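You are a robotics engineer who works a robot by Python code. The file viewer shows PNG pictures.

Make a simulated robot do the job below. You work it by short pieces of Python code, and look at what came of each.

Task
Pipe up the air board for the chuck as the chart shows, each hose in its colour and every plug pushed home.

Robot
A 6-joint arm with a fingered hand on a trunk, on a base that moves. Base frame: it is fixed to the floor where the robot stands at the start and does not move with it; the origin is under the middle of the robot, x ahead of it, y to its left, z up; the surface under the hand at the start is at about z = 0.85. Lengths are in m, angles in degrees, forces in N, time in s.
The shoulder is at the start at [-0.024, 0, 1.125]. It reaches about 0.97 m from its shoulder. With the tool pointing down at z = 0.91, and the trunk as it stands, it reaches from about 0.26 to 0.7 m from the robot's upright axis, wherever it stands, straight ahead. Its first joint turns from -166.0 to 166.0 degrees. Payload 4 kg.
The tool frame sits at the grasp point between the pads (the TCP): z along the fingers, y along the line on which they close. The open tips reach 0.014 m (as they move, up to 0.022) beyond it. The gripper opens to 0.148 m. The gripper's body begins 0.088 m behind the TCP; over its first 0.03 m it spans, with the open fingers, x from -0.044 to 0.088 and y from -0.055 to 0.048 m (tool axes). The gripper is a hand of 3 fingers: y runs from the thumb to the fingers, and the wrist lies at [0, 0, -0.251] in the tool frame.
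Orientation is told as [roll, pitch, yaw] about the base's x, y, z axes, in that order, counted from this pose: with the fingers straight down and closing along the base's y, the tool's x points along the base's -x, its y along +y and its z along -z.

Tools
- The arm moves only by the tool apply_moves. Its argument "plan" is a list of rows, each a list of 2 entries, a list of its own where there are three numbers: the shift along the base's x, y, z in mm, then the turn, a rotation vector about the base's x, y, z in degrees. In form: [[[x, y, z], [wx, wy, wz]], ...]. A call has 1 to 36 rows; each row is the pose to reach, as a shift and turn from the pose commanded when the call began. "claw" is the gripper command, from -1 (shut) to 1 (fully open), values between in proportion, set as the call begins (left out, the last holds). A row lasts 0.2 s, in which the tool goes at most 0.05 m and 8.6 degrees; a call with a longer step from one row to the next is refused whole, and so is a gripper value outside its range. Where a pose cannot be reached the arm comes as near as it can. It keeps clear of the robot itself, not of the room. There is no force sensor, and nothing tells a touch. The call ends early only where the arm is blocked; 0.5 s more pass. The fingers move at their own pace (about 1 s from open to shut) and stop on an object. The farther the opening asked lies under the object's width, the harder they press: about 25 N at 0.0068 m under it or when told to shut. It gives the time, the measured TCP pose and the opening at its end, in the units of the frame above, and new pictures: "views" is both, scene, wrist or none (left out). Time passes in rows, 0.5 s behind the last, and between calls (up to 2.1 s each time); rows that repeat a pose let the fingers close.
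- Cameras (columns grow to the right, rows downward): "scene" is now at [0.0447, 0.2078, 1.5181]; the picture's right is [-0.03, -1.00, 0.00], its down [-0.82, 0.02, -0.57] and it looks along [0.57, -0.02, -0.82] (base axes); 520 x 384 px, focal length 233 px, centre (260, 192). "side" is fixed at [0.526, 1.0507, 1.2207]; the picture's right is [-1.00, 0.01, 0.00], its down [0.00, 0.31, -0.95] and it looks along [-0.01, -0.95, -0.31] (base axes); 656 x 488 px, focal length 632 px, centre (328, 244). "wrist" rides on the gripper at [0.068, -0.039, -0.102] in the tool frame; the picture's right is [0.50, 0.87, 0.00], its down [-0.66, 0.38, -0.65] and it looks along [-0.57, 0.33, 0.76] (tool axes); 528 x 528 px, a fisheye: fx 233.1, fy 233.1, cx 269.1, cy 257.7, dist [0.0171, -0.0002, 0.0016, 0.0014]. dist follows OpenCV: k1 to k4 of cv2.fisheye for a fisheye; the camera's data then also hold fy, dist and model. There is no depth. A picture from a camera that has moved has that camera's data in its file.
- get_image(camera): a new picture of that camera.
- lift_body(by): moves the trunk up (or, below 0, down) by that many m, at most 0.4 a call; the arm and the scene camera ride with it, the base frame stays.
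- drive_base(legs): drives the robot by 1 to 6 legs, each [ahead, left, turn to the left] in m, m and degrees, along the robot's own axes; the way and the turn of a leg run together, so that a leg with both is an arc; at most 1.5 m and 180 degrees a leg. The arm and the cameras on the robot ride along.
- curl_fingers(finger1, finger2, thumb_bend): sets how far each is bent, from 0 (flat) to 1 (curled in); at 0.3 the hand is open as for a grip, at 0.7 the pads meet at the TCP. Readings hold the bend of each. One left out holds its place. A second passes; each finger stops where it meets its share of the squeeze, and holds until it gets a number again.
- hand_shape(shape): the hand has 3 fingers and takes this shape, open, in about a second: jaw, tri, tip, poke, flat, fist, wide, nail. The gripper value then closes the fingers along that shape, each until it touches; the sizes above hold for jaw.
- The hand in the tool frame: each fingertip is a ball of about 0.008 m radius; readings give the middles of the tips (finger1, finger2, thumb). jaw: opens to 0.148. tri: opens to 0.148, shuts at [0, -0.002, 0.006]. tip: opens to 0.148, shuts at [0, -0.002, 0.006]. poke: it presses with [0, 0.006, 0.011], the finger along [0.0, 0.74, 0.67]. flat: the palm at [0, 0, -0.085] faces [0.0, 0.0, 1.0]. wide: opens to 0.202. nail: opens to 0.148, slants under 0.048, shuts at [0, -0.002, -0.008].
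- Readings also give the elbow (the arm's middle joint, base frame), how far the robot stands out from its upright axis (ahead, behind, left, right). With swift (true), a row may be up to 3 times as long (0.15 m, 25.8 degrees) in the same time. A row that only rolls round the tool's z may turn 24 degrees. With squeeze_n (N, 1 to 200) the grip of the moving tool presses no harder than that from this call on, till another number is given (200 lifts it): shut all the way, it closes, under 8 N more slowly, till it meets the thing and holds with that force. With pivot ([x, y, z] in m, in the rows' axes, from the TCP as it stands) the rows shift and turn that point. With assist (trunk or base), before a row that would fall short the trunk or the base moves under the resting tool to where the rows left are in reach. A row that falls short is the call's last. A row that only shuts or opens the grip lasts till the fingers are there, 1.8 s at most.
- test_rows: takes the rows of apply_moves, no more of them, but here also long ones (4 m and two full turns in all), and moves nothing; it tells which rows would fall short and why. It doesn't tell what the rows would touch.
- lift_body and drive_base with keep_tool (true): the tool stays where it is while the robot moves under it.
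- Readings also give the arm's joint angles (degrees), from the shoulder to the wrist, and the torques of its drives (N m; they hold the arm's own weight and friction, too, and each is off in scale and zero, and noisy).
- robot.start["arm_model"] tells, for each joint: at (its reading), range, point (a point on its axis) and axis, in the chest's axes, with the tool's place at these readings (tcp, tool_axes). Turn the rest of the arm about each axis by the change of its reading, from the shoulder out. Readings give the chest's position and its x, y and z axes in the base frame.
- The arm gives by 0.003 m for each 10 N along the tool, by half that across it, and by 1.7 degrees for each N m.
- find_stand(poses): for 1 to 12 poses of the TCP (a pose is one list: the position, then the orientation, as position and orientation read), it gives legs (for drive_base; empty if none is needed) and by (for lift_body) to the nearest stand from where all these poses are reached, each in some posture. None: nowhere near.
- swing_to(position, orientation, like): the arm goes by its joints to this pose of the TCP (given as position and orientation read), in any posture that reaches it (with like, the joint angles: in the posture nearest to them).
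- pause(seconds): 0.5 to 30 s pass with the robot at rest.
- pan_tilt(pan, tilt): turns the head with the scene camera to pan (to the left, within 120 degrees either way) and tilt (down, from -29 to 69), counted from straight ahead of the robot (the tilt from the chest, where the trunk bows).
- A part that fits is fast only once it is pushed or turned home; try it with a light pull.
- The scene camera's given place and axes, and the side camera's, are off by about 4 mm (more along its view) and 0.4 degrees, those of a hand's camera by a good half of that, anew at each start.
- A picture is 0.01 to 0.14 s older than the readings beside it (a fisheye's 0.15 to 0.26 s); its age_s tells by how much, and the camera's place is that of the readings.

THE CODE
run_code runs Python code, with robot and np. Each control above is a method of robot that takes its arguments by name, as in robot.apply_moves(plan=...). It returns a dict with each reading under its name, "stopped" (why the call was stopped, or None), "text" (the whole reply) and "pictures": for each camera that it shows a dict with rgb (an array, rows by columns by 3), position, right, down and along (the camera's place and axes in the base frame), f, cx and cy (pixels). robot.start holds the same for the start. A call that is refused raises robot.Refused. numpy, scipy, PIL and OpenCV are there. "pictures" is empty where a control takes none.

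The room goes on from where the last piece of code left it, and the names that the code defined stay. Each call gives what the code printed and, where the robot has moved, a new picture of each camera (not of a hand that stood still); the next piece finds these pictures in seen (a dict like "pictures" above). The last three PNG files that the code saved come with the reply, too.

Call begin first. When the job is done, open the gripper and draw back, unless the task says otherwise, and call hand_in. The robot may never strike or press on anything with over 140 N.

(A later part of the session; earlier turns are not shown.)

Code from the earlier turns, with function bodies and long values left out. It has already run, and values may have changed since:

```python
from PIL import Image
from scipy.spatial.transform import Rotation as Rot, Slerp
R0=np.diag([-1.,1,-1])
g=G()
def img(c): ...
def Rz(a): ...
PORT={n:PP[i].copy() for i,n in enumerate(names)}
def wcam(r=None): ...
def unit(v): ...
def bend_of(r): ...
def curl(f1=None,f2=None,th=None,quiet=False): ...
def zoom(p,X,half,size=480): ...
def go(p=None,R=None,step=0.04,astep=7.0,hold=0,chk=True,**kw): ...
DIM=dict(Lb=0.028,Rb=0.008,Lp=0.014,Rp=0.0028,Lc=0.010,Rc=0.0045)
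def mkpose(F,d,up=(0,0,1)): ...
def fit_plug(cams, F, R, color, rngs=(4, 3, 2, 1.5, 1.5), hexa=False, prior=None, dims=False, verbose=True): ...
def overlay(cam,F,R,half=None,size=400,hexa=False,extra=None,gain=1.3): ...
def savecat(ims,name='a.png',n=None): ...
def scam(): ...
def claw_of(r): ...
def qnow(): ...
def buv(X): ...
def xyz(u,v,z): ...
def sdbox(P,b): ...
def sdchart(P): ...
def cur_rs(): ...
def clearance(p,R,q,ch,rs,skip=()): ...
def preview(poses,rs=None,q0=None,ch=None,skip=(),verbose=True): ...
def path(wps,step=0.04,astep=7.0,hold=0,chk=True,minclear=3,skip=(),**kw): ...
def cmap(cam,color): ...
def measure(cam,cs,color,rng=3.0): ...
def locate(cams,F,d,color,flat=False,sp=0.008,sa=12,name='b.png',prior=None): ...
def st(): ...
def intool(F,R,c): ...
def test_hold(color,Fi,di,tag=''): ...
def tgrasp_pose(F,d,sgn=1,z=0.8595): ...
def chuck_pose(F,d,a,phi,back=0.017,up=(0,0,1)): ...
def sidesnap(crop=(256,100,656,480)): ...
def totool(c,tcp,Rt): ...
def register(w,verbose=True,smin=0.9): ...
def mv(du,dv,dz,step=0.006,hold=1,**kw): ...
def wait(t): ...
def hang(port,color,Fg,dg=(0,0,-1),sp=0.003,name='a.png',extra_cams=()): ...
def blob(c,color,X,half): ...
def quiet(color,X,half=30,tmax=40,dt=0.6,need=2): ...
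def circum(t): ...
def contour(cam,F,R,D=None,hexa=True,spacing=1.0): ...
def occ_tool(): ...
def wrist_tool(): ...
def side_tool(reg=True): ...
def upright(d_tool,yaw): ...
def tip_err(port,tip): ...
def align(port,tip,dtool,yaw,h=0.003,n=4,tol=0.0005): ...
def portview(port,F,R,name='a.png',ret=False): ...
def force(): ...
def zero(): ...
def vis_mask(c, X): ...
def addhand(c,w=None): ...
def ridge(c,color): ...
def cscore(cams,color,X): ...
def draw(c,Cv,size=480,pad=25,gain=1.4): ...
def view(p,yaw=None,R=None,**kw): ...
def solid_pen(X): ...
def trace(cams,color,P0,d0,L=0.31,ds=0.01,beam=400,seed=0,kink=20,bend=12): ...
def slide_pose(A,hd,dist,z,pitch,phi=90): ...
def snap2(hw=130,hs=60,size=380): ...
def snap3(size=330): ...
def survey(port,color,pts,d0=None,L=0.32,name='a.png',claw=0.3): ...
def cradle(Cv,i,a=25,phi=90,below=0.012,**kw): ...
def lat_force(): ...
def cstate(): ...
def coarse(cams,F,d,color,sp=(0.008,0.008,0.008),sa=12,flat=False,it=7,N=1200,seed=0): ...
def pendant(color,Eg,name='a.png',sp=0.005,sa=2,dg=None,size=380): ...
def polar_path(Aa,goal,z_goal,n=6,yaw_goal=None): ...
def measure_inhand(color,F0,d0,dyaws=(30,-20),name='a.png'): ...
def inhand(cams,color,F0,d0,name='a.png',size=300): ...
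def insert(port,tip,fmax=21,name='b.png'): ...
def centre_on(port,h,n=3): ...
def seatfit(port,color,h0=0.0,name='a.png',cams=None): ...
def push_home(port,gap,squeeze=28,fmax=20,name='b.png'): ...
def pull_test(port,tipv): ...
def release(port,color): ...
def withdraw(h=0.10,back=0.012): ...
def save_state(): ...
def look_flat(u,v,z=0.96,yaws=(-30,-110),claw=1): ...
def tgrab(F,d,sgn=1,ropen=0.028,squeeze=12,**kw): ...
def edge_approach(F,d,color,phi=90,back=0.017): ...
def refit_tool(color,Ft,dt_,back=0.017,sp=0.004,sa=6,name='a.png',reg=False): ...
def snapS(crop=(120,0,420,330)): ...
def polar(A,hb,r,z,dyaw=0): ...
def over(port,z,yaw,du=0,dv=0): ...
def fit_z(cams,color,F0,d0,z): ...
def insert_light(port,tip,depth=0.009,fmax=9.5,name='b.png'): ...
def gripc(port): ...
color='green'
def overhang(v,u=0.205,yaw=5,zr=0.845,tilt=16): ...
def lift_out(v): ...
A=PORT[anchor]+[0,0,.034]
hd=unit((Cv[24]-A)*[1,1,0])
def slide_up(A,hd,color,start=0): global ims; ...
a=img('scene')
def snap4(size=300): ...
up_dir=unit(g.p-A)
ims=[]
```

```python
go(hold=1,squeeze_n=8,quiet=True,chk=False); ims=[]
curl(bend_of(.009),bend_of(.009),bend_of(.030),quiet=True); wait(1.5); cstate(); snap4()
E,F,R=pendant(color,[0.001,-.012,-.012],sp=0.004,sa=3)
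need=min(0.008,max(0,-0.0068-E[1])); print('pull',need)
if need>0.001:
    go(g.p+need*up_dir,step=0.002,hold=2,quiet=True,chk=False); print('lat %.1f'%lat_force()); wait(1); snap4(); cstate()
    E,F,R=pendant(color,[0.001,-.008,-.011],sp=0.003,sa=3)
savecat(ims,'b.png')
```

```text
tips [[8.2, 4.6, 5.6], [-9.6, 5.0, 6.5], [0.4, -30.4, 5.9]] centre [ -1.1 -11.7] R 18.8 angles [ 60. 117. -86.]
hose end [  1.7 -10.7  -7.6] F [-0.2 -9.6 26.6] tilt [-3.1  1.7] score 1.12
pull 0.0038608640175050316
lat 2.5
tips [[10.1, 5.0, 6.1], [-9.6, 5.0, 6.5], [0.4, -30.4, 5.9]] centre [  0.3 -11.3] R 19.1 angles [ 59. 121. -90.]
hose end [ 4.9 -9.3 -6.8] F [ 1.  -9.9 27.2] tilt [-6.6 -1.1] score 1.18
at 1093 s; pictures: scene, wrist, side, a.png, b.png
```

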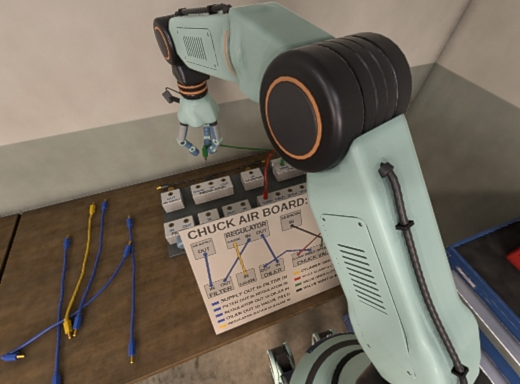

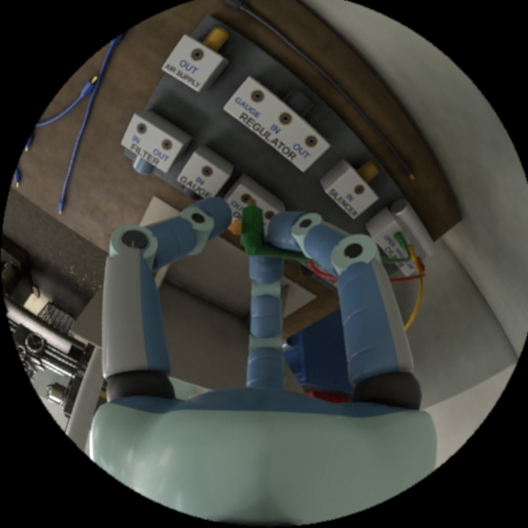

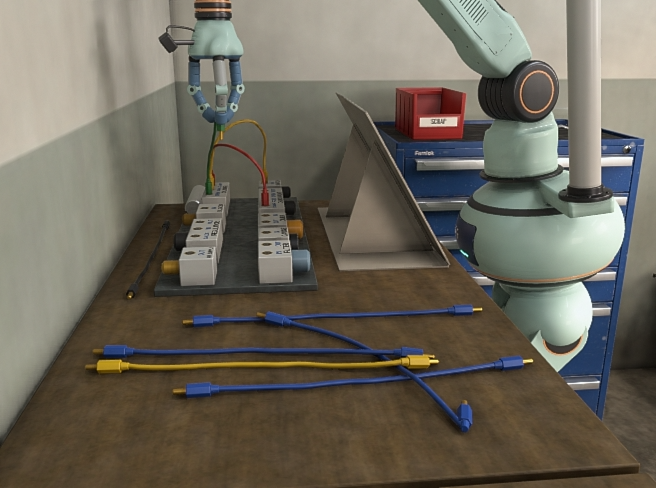

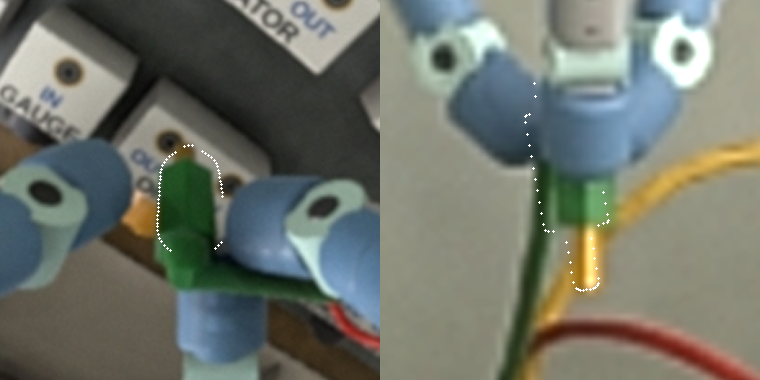

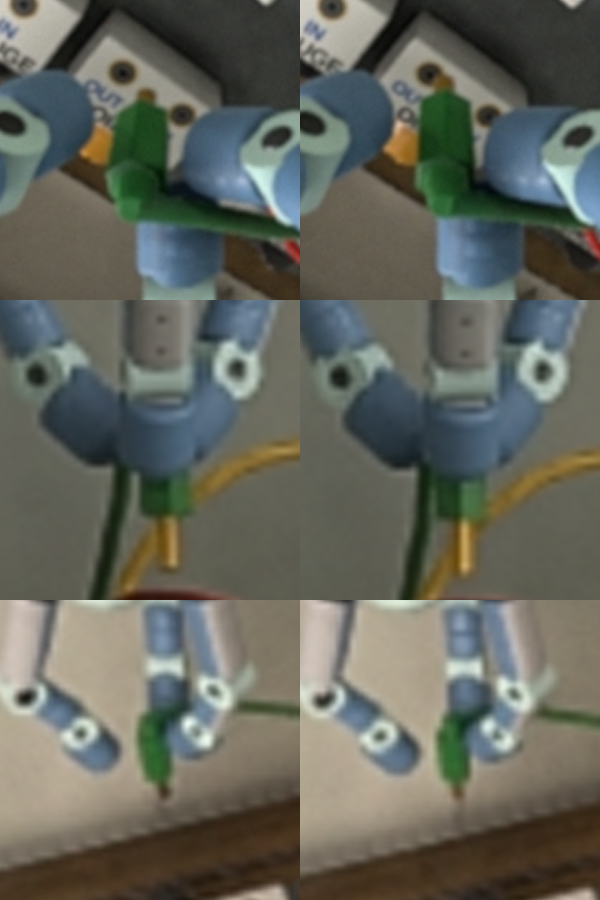

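```python
ims=[]
curl(None,None,bend_of(.020),quiet=True); cstate()
curl(None,None,bend_of(.013),quiet=True); wait(0.5); cstate(); snap4(); print('lat %.1f'%lat_force())
for d_,z_ in [(0.23,1.10),(0.17,1.11)]:
    p=A+hd*d_; p[2]=z_
    go(p,None,step=0.006,quiet=True,hold=1); cstate(); snap4()
savecat(ims,'b.png')
E,F,R=pendant(color,[0.001,-0.002,-.009],sp=0.003,sa=6)
```

```text
tips [[10.1, 5.0, 6.1], [-9.3, 5.5, 7.2], [-0.7, -20.8, 5.9]] centre [ 0.1 -6. ] R 14.8 angles [ 48. 129. -93.]
tips [[10.1, 5.0, 6.1], [-12.6, 5.1, 5.8], [-0.4, -19.3, 8.1]] centre [-1.3 -4.5] R 14.8 angles [ 40. 140. -87.]
lat 2.2
tips [[10.1, 5.0, 6.1], [-12.6, 5.1, 5.8], [-0.4, -19.3, 8.1]] centre [-1.3 -4.5] R 14.8 angles [ 40. 140. -87.]
tips [[10.1, 5.0, 6.1], [-12.6, 5.1, 5.8], [-0.4, -19.3, 8.1]] centre [-1.3 -4.5] R 14.8 angles [ 40. 140. -87.]
hose end [-5.  -5.7 -6.3] F [-2.8 -4.9 28. ] tilt [3.6 1.5] score 1.10
at 1100 s; pictures: scene, wrist, side, b.png, a.png
```

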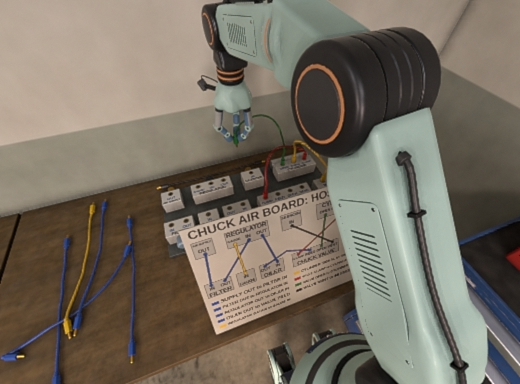

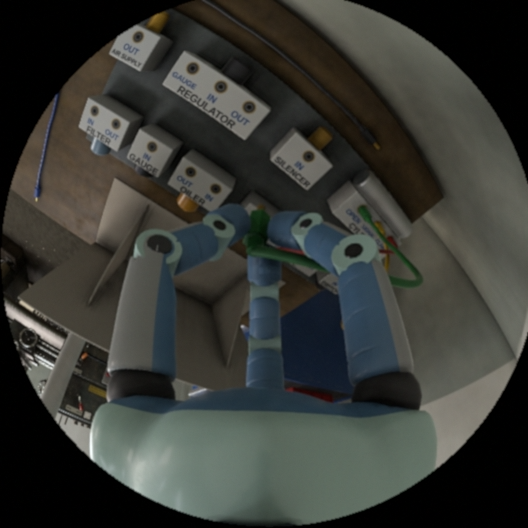

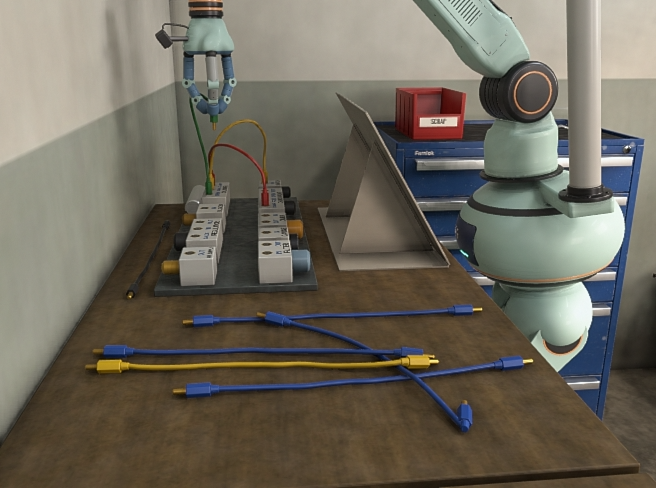

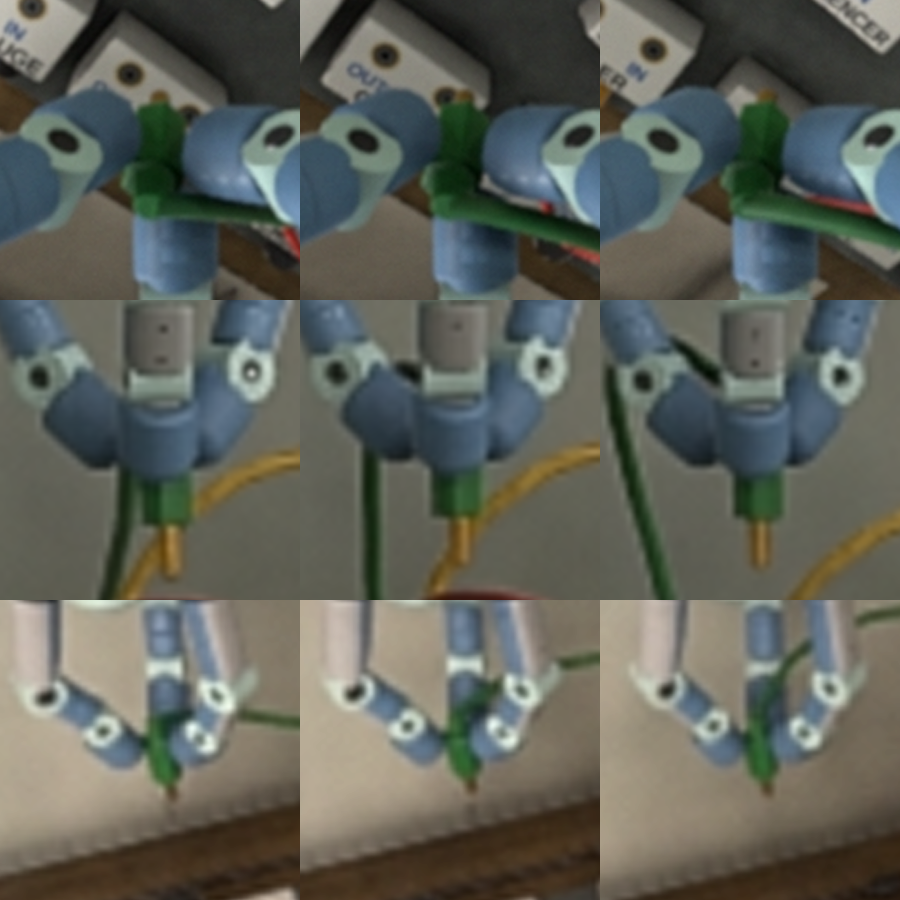

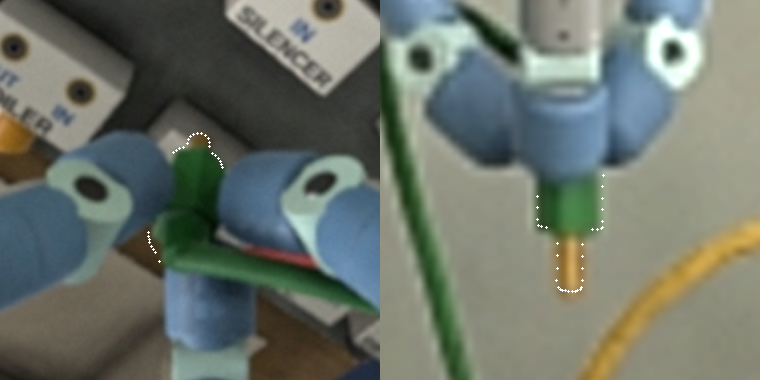

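```python
ims=[]
go(hold=0,squeeze_n=10,quiet=True,chk=False)
curl(None,None,bend_of(.012),quiet=True); wait(0.5); cstate(); snap4()
E,F,R=pendant(color,[-0.002,-0.003,-.007],sp=0.003,sa=6)
savecat(ims,'b.png')
```

```text
tips [[8.4, 7.9, 5.6], [-15.5, 1.3, 8.2], [0.6, -13.9, 6.3]] centre [-2.1 -0.6] R 13.5 angles [ 39. 172. -78.]
hose end [-4.9  6.  -6.3] F [-0.4  5.3 27.7] tilt [ 7.5 -1.1] score 1.04
at 1102 s; pictures: scene, wrist, side, a.png, b.png
```

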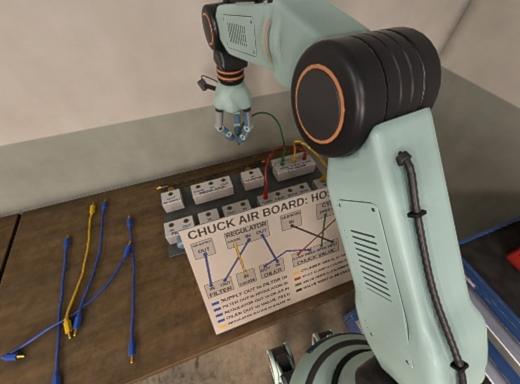

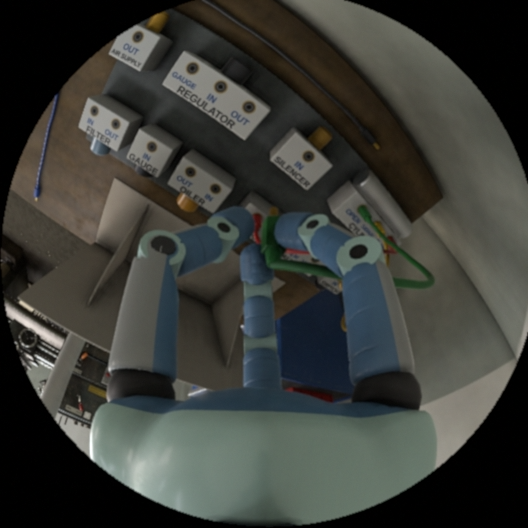

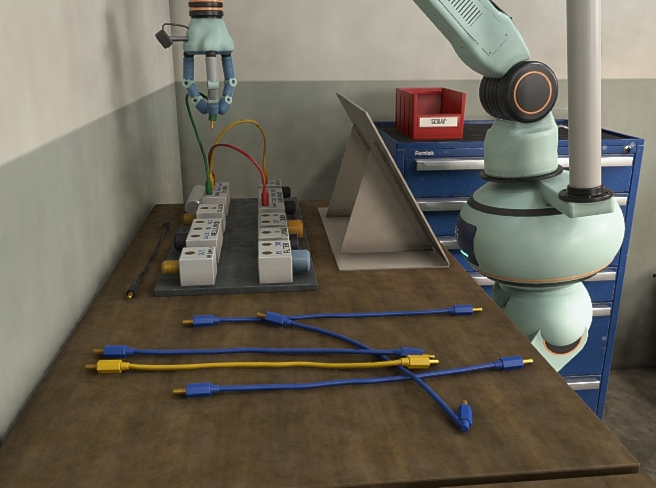

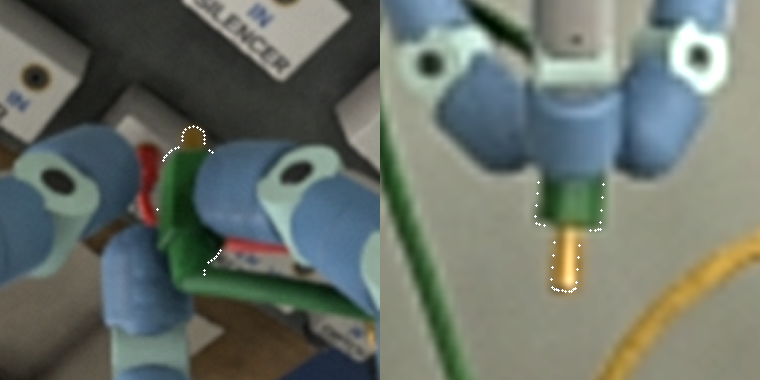

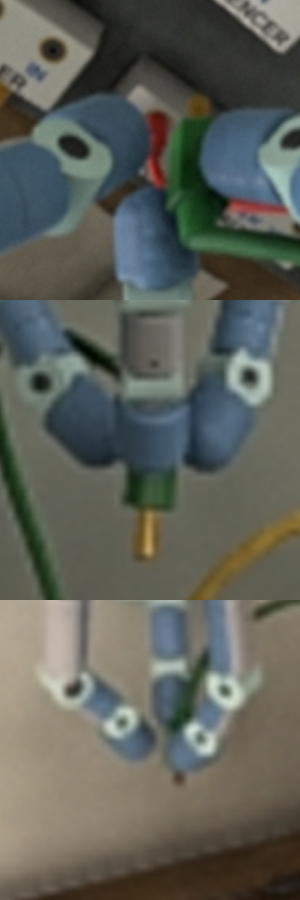

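```python
dest='VALVE OPEN'; Pd=PORT[dest]; ims=[]
wps=[polar(A,h,r,z) for h,r,z in [(110,.16,1.115),(125,.145,1.115),(140,.135,1.115),(155,.127,1.11),(169,.122,1.10)]]
path(wps,step=0.005,astep=2.5,quiet=True); cstate(); snap2(size=340,hs=80,hw=200)
for z_ in (1.04,0.985):
    path([over(dest,z_,-96)],step=0.005,quiet=True,hold=1); cstate(); snap2(size=340,hs=80,hw=200)
savecat(ims,'b.png')
E,F,R=pendant(color,[-0.004,0.005,-.007],sp=0.003,sa=6)
```

```text
tips [[8.4, 7.9, 5.6], [-15.5, 1.3, 8.2], [0.6, -13.9, 6.3]] centre [-2.1 -0.6] R 13.5 angles [ 39. 172. -78.]
tips [[8.4, 7.9, 5.6], [-15.5, 1.3, 8.2], [0.6, -13.9, 6.3]] centre [-2.1 -0.6] R 13.5 angles [ 39. 172. -78.]
tips [[8.4, 7.9, 5.6], [-15.6, 1.9, 7.9], [0.6, -13.9, 6.3]] centre [-2.2 -0.6] R 13.6 angles [ 39. 169. -78.]
hose end [-3.7 10.  -5.3] F [-4.6 -0.6 27.3] tilt [ -1.4 -17.7] score 0.88
at 1116 s; pictures: scene, wrist, side, b.png, a.png
```

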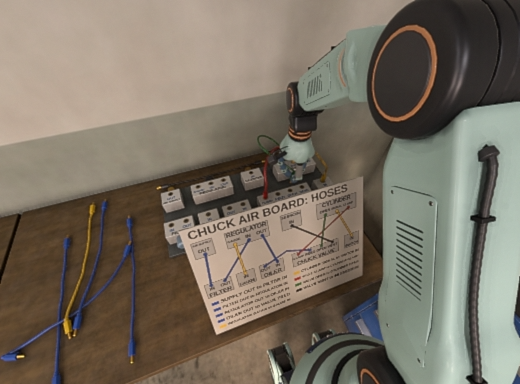

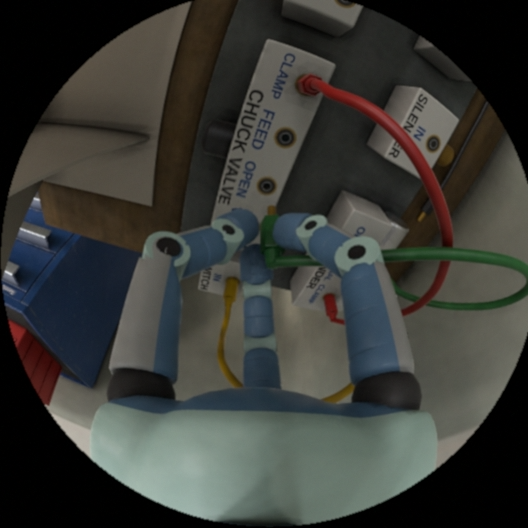

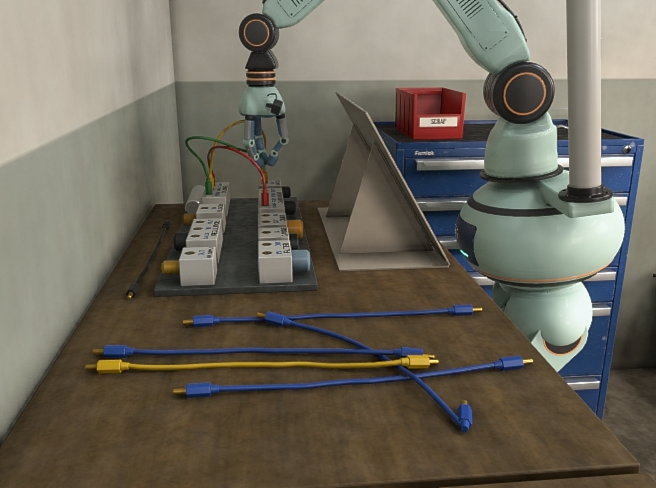

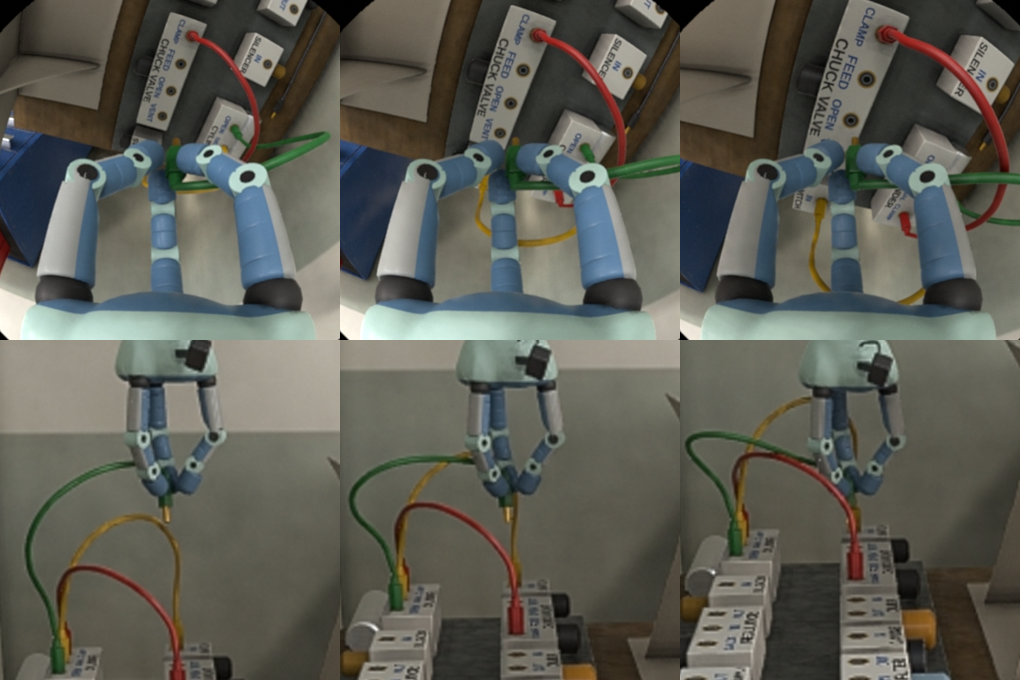

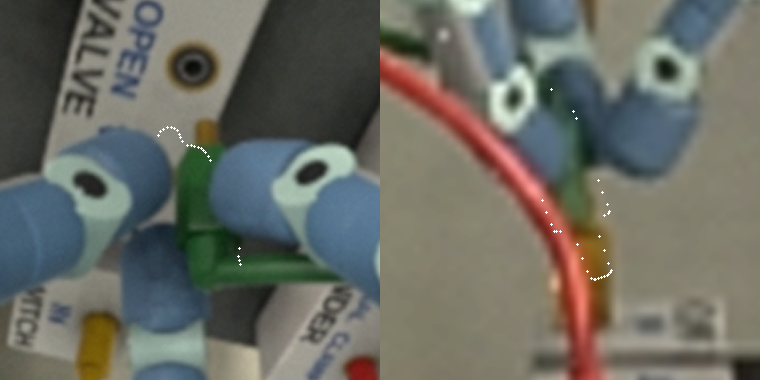

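```python
def measure2(color,F0,d0,dyaws=(-15,15),name='a.png',sp=(0.002,0.002,0.002),sa=4,**kw):
    R_=g.R.copy(); cams=[wrist_tool(),side_tool()]
    for dy in dyaws:
        go(None,Rz(dy)@R_,astep=2.5,hold=3,quiet=True,minclear=-3); cams.append(side_tool())
    if dyaws: go(None,R_,astep=2.5,hold=3,quiet=True,minclear=-3); cams+=[side_tool(),wrist_tool()]
    F1,d1,sc=coarse(cams,np.array(F0),unit(d0),color,sp,sa)
    F,R=fit_plug(cams,*mkpose(F1,d1),color,rngs=(2.5,2,1.5,1.5),verbose=True)
    tip=F+DIM['Lp']*R[:,0]; print('in hand F',(F*1000).round(1),'tip',(tip*1000).round(1),'tilt xy',np.degrees(R[:2,0]).round(1))
    savecat([overlay(c,F,R,size=230,half=0.028*c['f']/np.linalg.norm(c['position']),gain=1.7) for c in cams],name); g.cams=cams
    return F,R
path([over(dest,0.99,-96,-0.02,0)],step=0.004,quiet=True,hold=3)
Fi,Ri=measure2(color,[-0.0005,0.0055,0.0275],[0.12,0,1]); cstate()
```

```text
fit F [0.0002 0.0038 0.0254] d [ 0.1869 -0.1305  0.9737] n [54, 19, 28, 26, 23, 50] med px 0.19 
in hand F [ 0.2  3.8 25.4] tip [ 2.9  1.9 39.7] tilt xy [10.7 -7.5]
tips [[8.4, 7.9, 5.6], [-15.6, 1.9, 7.9], [0.6, -13.9, 6.3]] centre [-2.2 -0.6] R 13.6 angles [ 39. 169. -78.]
at 1125 s; pictures: scene, wrist, side, a.png
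```

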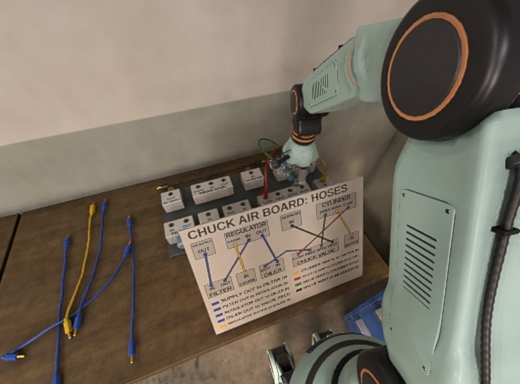

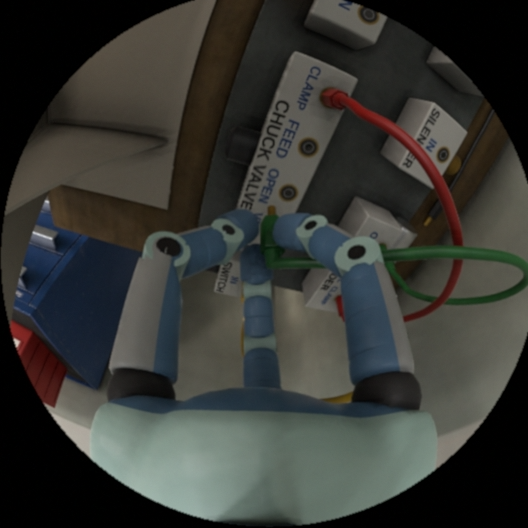

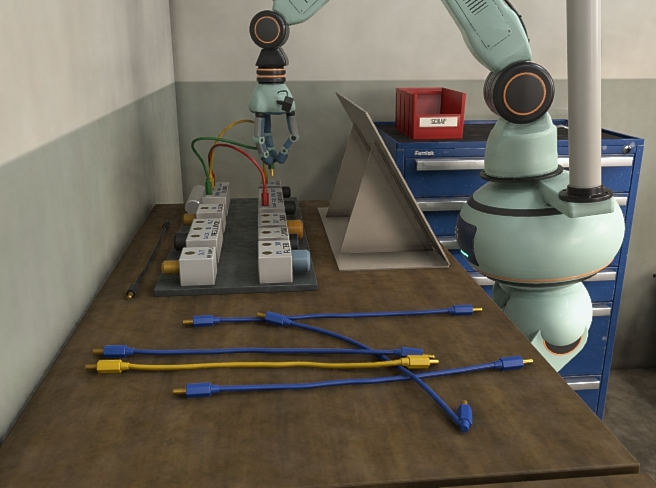

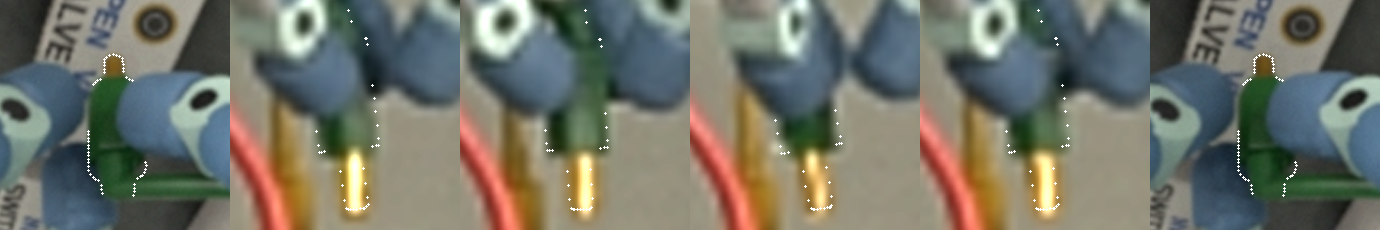

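```python
dt=unit([0.18,-0.125,0.975]); tip=np.array([0.0024,0.0022,0.0408]); Fi=tip-DIM['Lp']*dt; Ri=mkpose(Fi,dt)[1]
R=upright(dt,-96); go(Pd+[0,0,0.025]-R@tip,R,step=0.004,astep=2,quiet=True,hold=1,minclear=0)
align(dest,tip,dt,-96)
portview(dest,Fi,Ri,name='b.png'); cstate()
```

```text
tip err uvz [ 0.5 -0.5  0.2]
tip err uvz [-0.4 -0.1  1.6]
tips [[8.4, 7.9, 5.6], [-15.6, 1.9, 7.9], [0.6, -13.9, 6.3]] centre [-2.2 -0.6] R 13.6 angles [ 39. 169. -78.]
at 1129 s; pictures: scene, wrist, side, b.png
```

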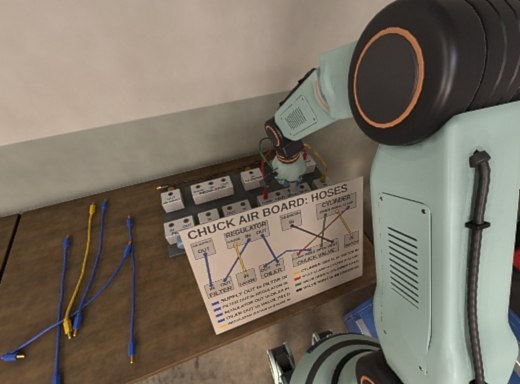

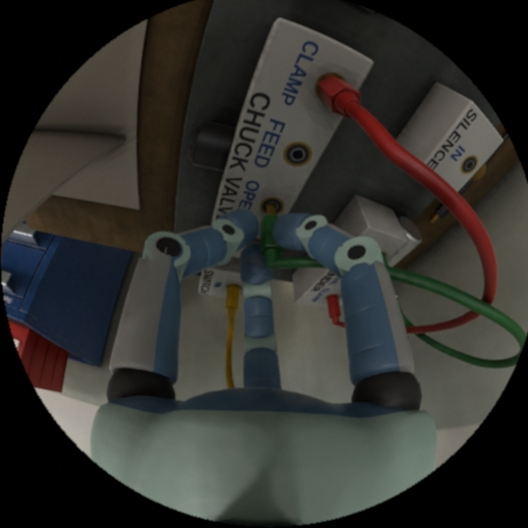

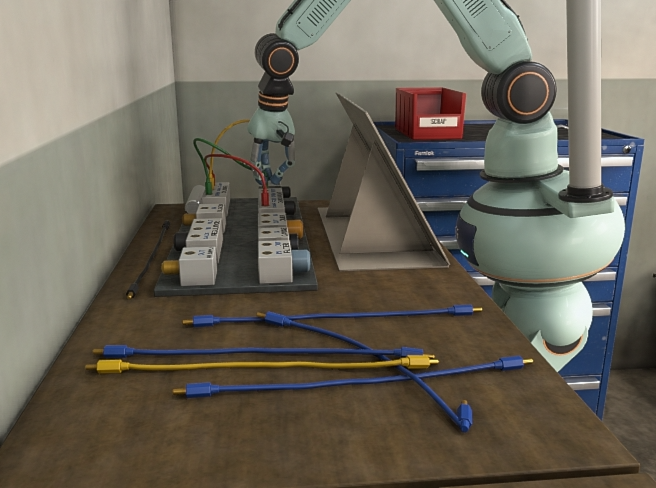

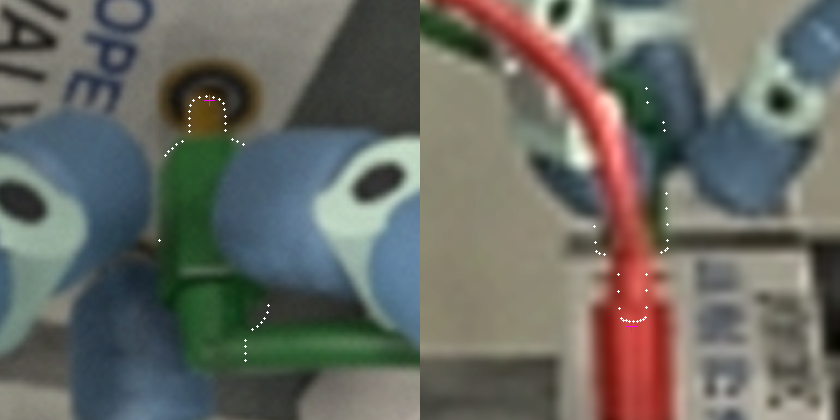

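```python
dep=insert_light(dest,tip,depth=0.0095,fmax=9.5)
w=register(wcam(),False); X=PORT[dest]
savecat([overlay(w,*mkpose(X+[0,0,h],[0,0,-1]),size=450,gain=2.2,extra=[X]) for h in (0.005,0.008,0.011)],'a.png')
```

```text
-0.9/0N(0.2,-0.3) 1.9/3N(0.1,-0.2) 2.7/2N(-0.1,-0.0) 4.4/4N(0.6,-0.0) 5.8/3N(0.4,0.6) 8.9/1N(-0.1,0.7) 10.2/2N(-0.2,-0.1)
tips [[9.3, 7.7, 5.5], [-12.7, -0.9, 7.6], [0.5, -14.3, 5.8]] centre [ 0.2 -1.4] R 12.9 angles [ 45. 178. -89.]
at 1134 s; pictures: scene, wrist, side, b.png, a.png
```

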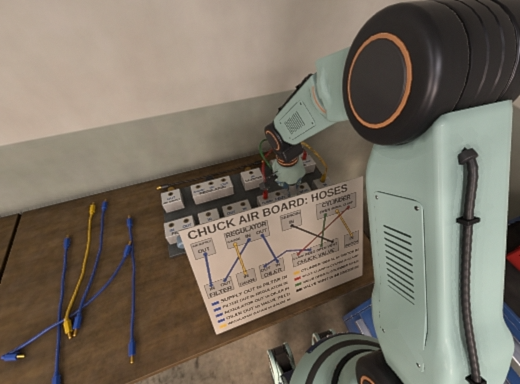

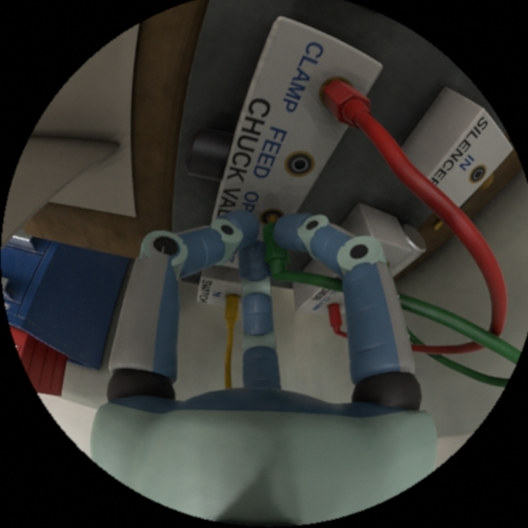

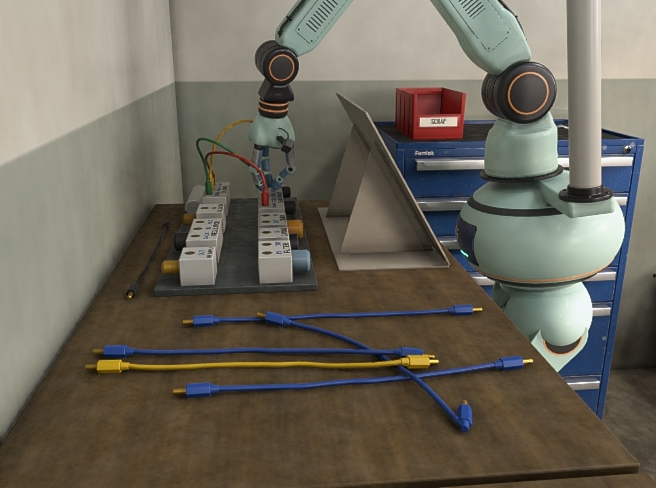

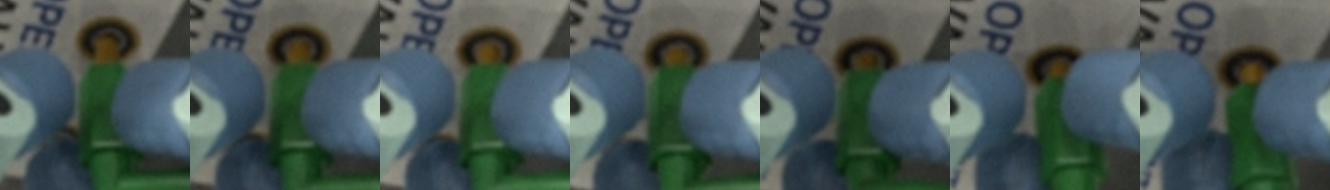

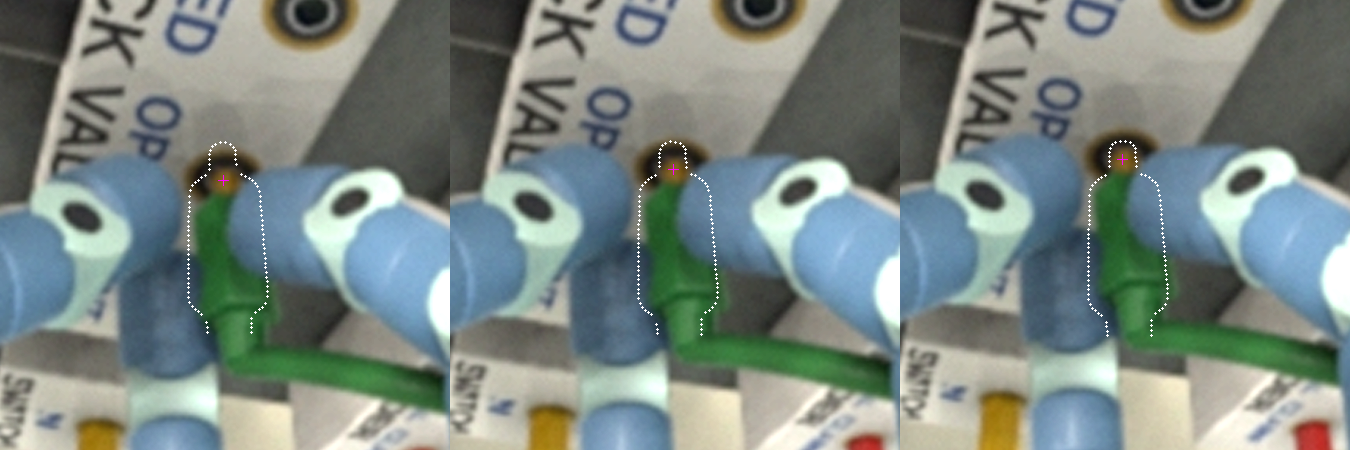

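```python
def port_in_tool(port,z=0.006,w=None):
    w=register(wcam(),False) if w is None else w; P=w['Rt'].T@(PORT[port]-w['tcp']); d=w['Rt'].T@[0,0,1.]; s=(z-P[2])/d[2]; return P+s*d,s
Pt,hh=port_in_tool(dest); print((Pt*1000).round(1),hh)
w=register(wcam(),False); oc=occ_tool(); w['occ']=np.c_[w['tcp']+oc[:,:3]@w['Rt'].T,oc[:,3]]
def tipfit(w,port,color,dep0,d0=(0,0,-1)):
    X=PORT[port]; F0=X+[0,0,DIM['Lp']-dep0]
    F,R=fit_plug([w],*mkpose(F0,d0),color,rngs=(2.5,2,1.5),prior=lambda F,R:np.r_[((F+R[:,0]*DIM['Lp'])-X)[:2]/0.0004],verbose=False)
    print('depth %.1f'%((X[2]-(F+R[:,0]*DIM['Lp'])[2])*1000),'tilt uv',np.degrees(buv(R[:,0])[:2]).round(1)); return F,R
F,R=tipfit(w,dest,color,0.003)
Ft=w['Rt'].T@(F-w['tcp']); dtl=w['Rt'].T@R[:,0]; print('plug at tip height',((Ft+dtl*(0.006-Ft[2])/dtl[2])*1000).round(1),Ft)
savecat([overlay(w,F,R,size=500,gain=2.2,extra=[X]),zoom(scam(),X+[0,0,0.03],24,500)],'a.png')
```

```text
[-3.9  7.   6. ] 0.02546482845283336
depth 7.6 tilt uv [ 0.3 -5. ]
plug at tip height [-6.5 10.1  6. ] [-0.0046  0.008   0.0253]
at 1134 s; pictures: a.png
```

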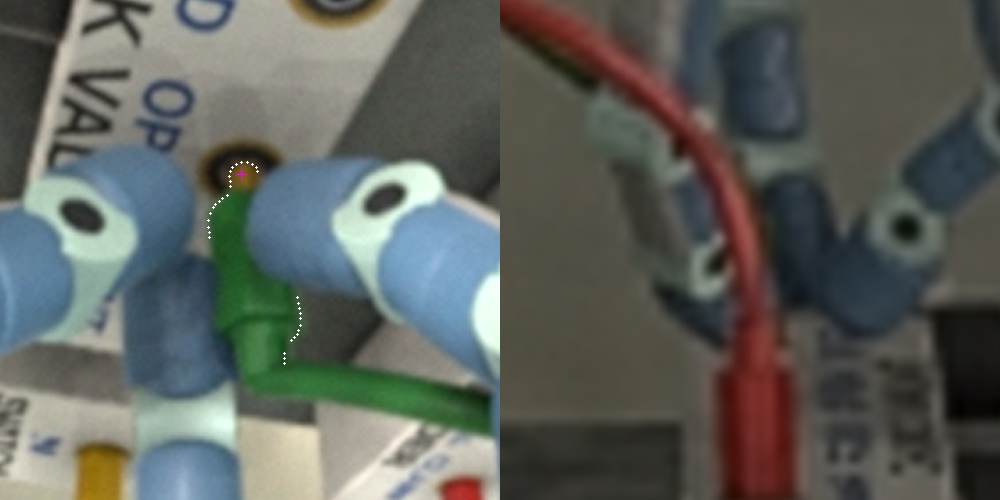

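```python
ims=[]
def snapP(port,size=420):
    w=register(wcam(),False); g.w=w; X=PORT[port]
    ims.append(overlay(w,*mkpose(X+[0,0,0.013],[0,0,-1]),size=size,gain=2.0,extra=[X]))
yh=unit(g.R[:,1]*[1,1,0])
go(g.p-0.004*yh,step=0.002,hold=2,quiet=True,chk=False); cstate(); snapP(dest); print((port_in_tool(dest)[0]*1000).round(1))
savecat(ims,'a.png')
```

```text
tips [[6.0, 9.1, 4.9], [-11.3, -0.9, 7.3], [0.5, -14.3, 5.8]] centre [ 0.9 -2. ] R 12.3 angles [ 65. 175. -92.]
[-4.4 10.4  6. ]
at 1135 s; pictures: scene, wrist, side, a.png
```

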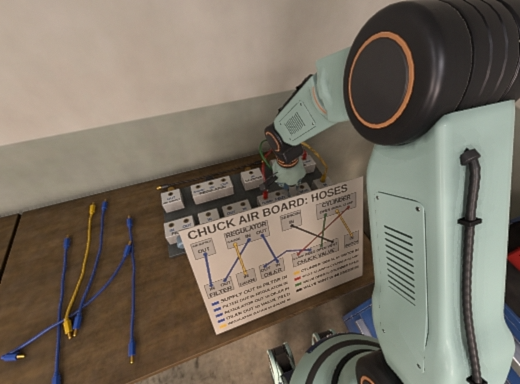

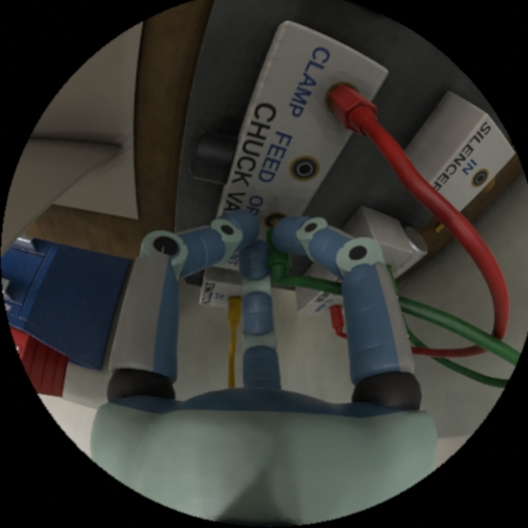

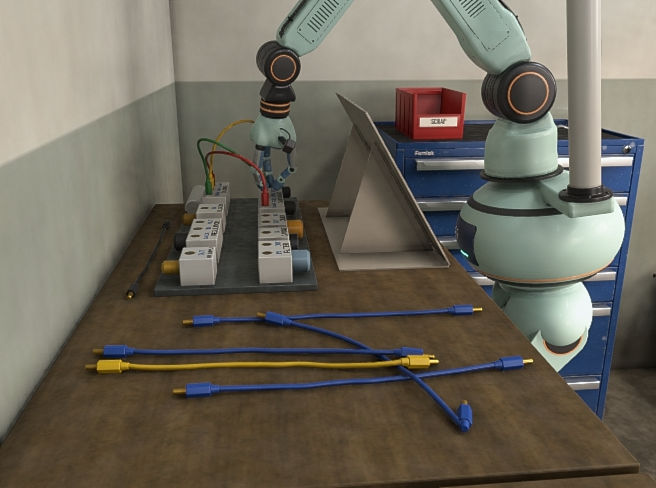

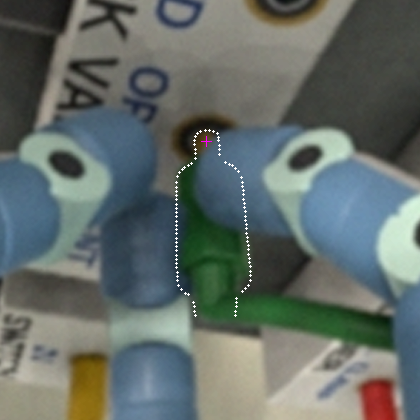

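```python
ims=[]
curl(bend_of(0.024),bend_of(0.026),None,quiet=True); cstate(); snapP(dest); print((port_in_tool(dest)[0]*1000).round(1))
ims.append(zoom(scam(),PORT[dest]+[0,0,0.03],24,420))
savecat(ims,'a.png')
```

```text
tips [[18.7, 11.3, 5.0], [-15.8, 9.7, 6.7], [0.5, -14.3, 5.8]] centre [1.7 4.1] R 18.4 angles [ 23. 162. -94.]
[-4.1 10.5  6. ]
at 1137 s; pictures: scene, wrist, side, a.png
```

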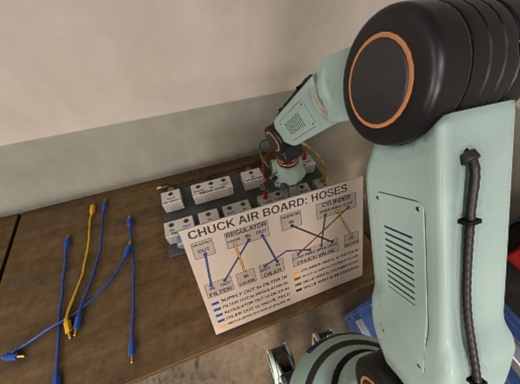

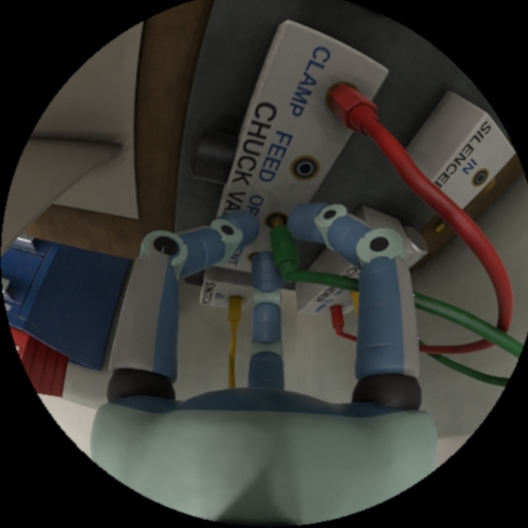

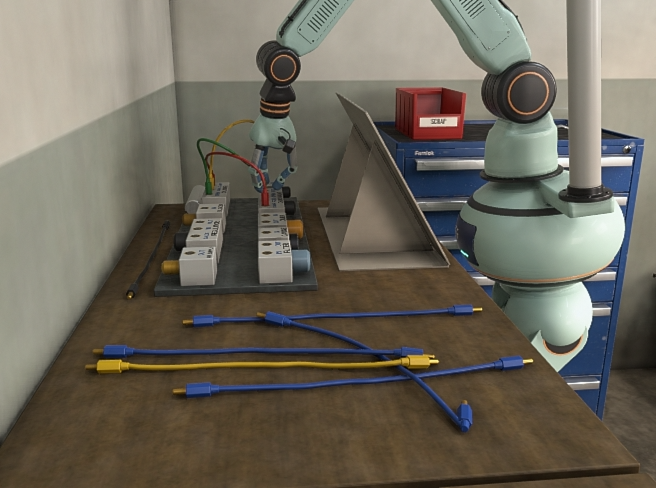

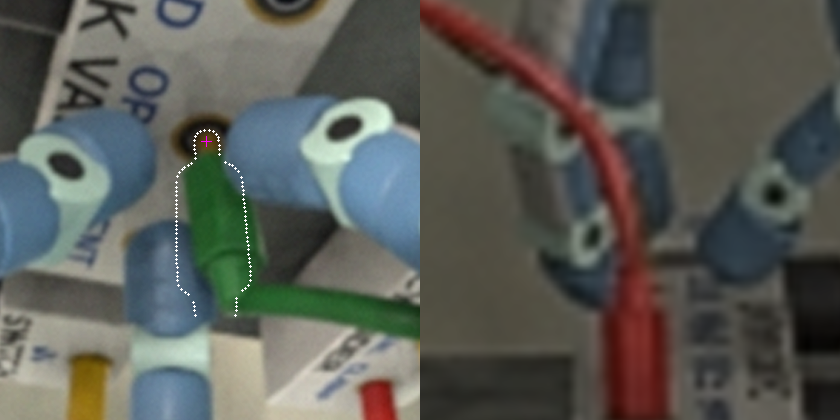

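```python
ims=[]
curl(bend_of(0.026),bend_of(0.027),bend_of(0.019),quiet=True); wait(0.5); cstate(); snapP(dest)
Pt,_=port_in_tool(dest,w=g.w); print((Pt*1000).round(1))
d=g.R@np.r_[Pt[0],Pt[1]+0.002,0]; d[2]=0
go(g.p+d*0.5,step=0.002,hold=1,quiet=True,chk=False); snapP(dest)
go(g.p+d*0.5,step=0.002,hold=2,quiet=True,chk=False); snapP(dest); print((port_in_tool(dest,w=g.w)[0]*1000).round(1)); cstate()
savecat(ims,'a.png')
```

```text
tips [[22.8, 12.7, 6.4], [-25.1, 13.5, 5.8], [0.0, -19.4, 6.0]] centre [-1.3  5.7] R 25.1 angles [ 16. 162. -87.]
[-4.4 10.5  6. ]
[-0.1 -2.3  6. ]
tips [[22.8, 12.7, 6.4], [-25.1, 13.5, 5.8], [0.0, -19.4, 6.0]] centre [-1.3  5.7] R 25.1 angles [ 16. 162. -87.]
at 1141 s; pictures: scene, wrist, side, a.png
```

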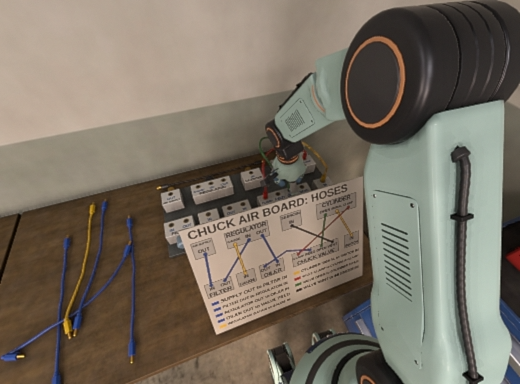

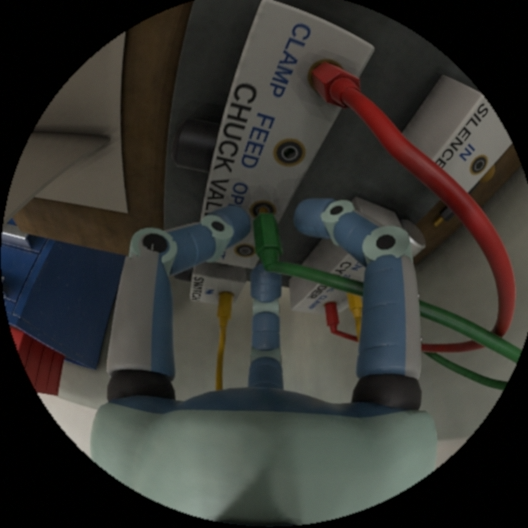

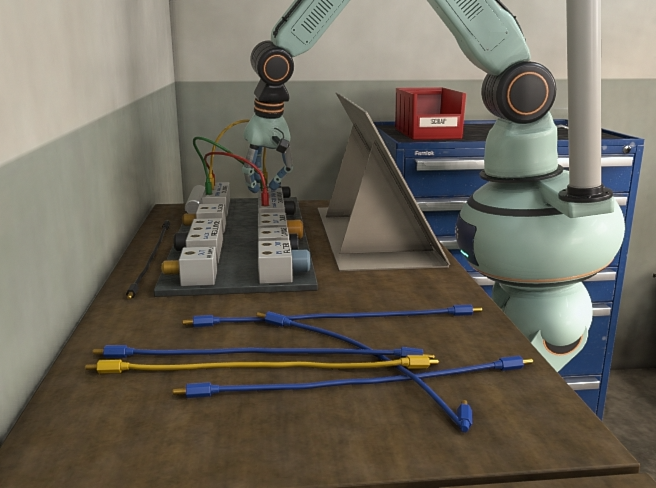

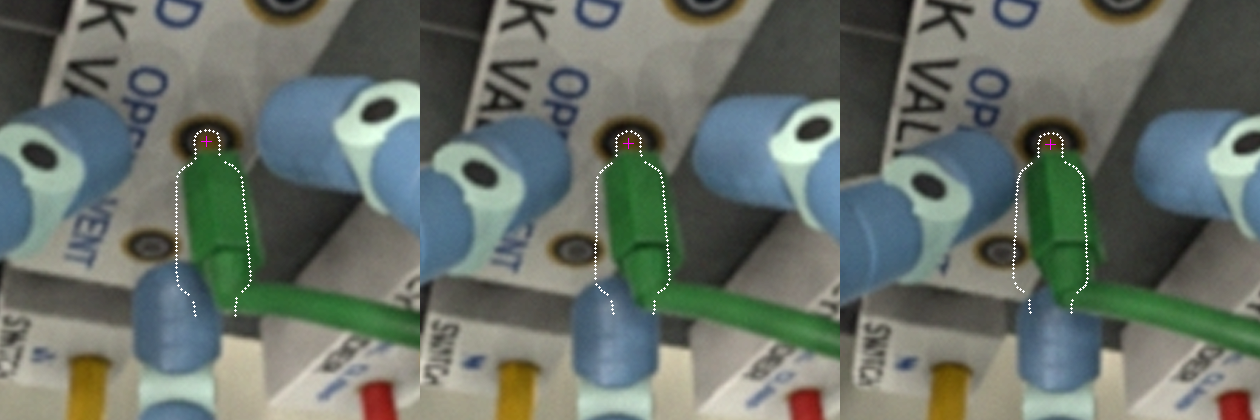

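```python
ims=[]
go(hold=2,claw=claw_of(0.021),quiet=True,chk=False); snapP(dest)
w=g.w; off=g.p-w['tcp']; Rn=Rz(-96)@R0
C=PORT[dest]+xyz(0.0015,0,0.0265)
# turn about the grip point
wps=[]
C0=g.p+g.R@[0,0,0.006]; rv=Rot.from_matrix(Rn@g.R.T).as_rotvec()
for s_ in np.linspace(0,1,6)[1:]:
    R=Rot.from_rotvec(rv*s_).as_matrix()@g.R; wps.append((C0+(C+off*0.5-C0)*s_-R@[0,0,0.006],R))
path(wps,step=0.003,astep=2,hold=2,quiet=True,chk=False); snapP(dest)
for i in range(3):
    w=register(wcam(),False); e=w['tcp']+w['Rt']@[0,0,0.006]-C; print((buv(e)*1000).round(1),g.nreg)
    if np.linalg.norm(e)<0.0008: break
    go(g.p-0.85*e,hold=2,quiet=True,chk=False)
snapP(dest); savecat(ims,'a.png')
```

```text
[-0.7  0.2  1.1] 1
[ 0.3  0.1 -0.3] 1
at 1145 s; pictures: scene, wrist, side, a.png
```

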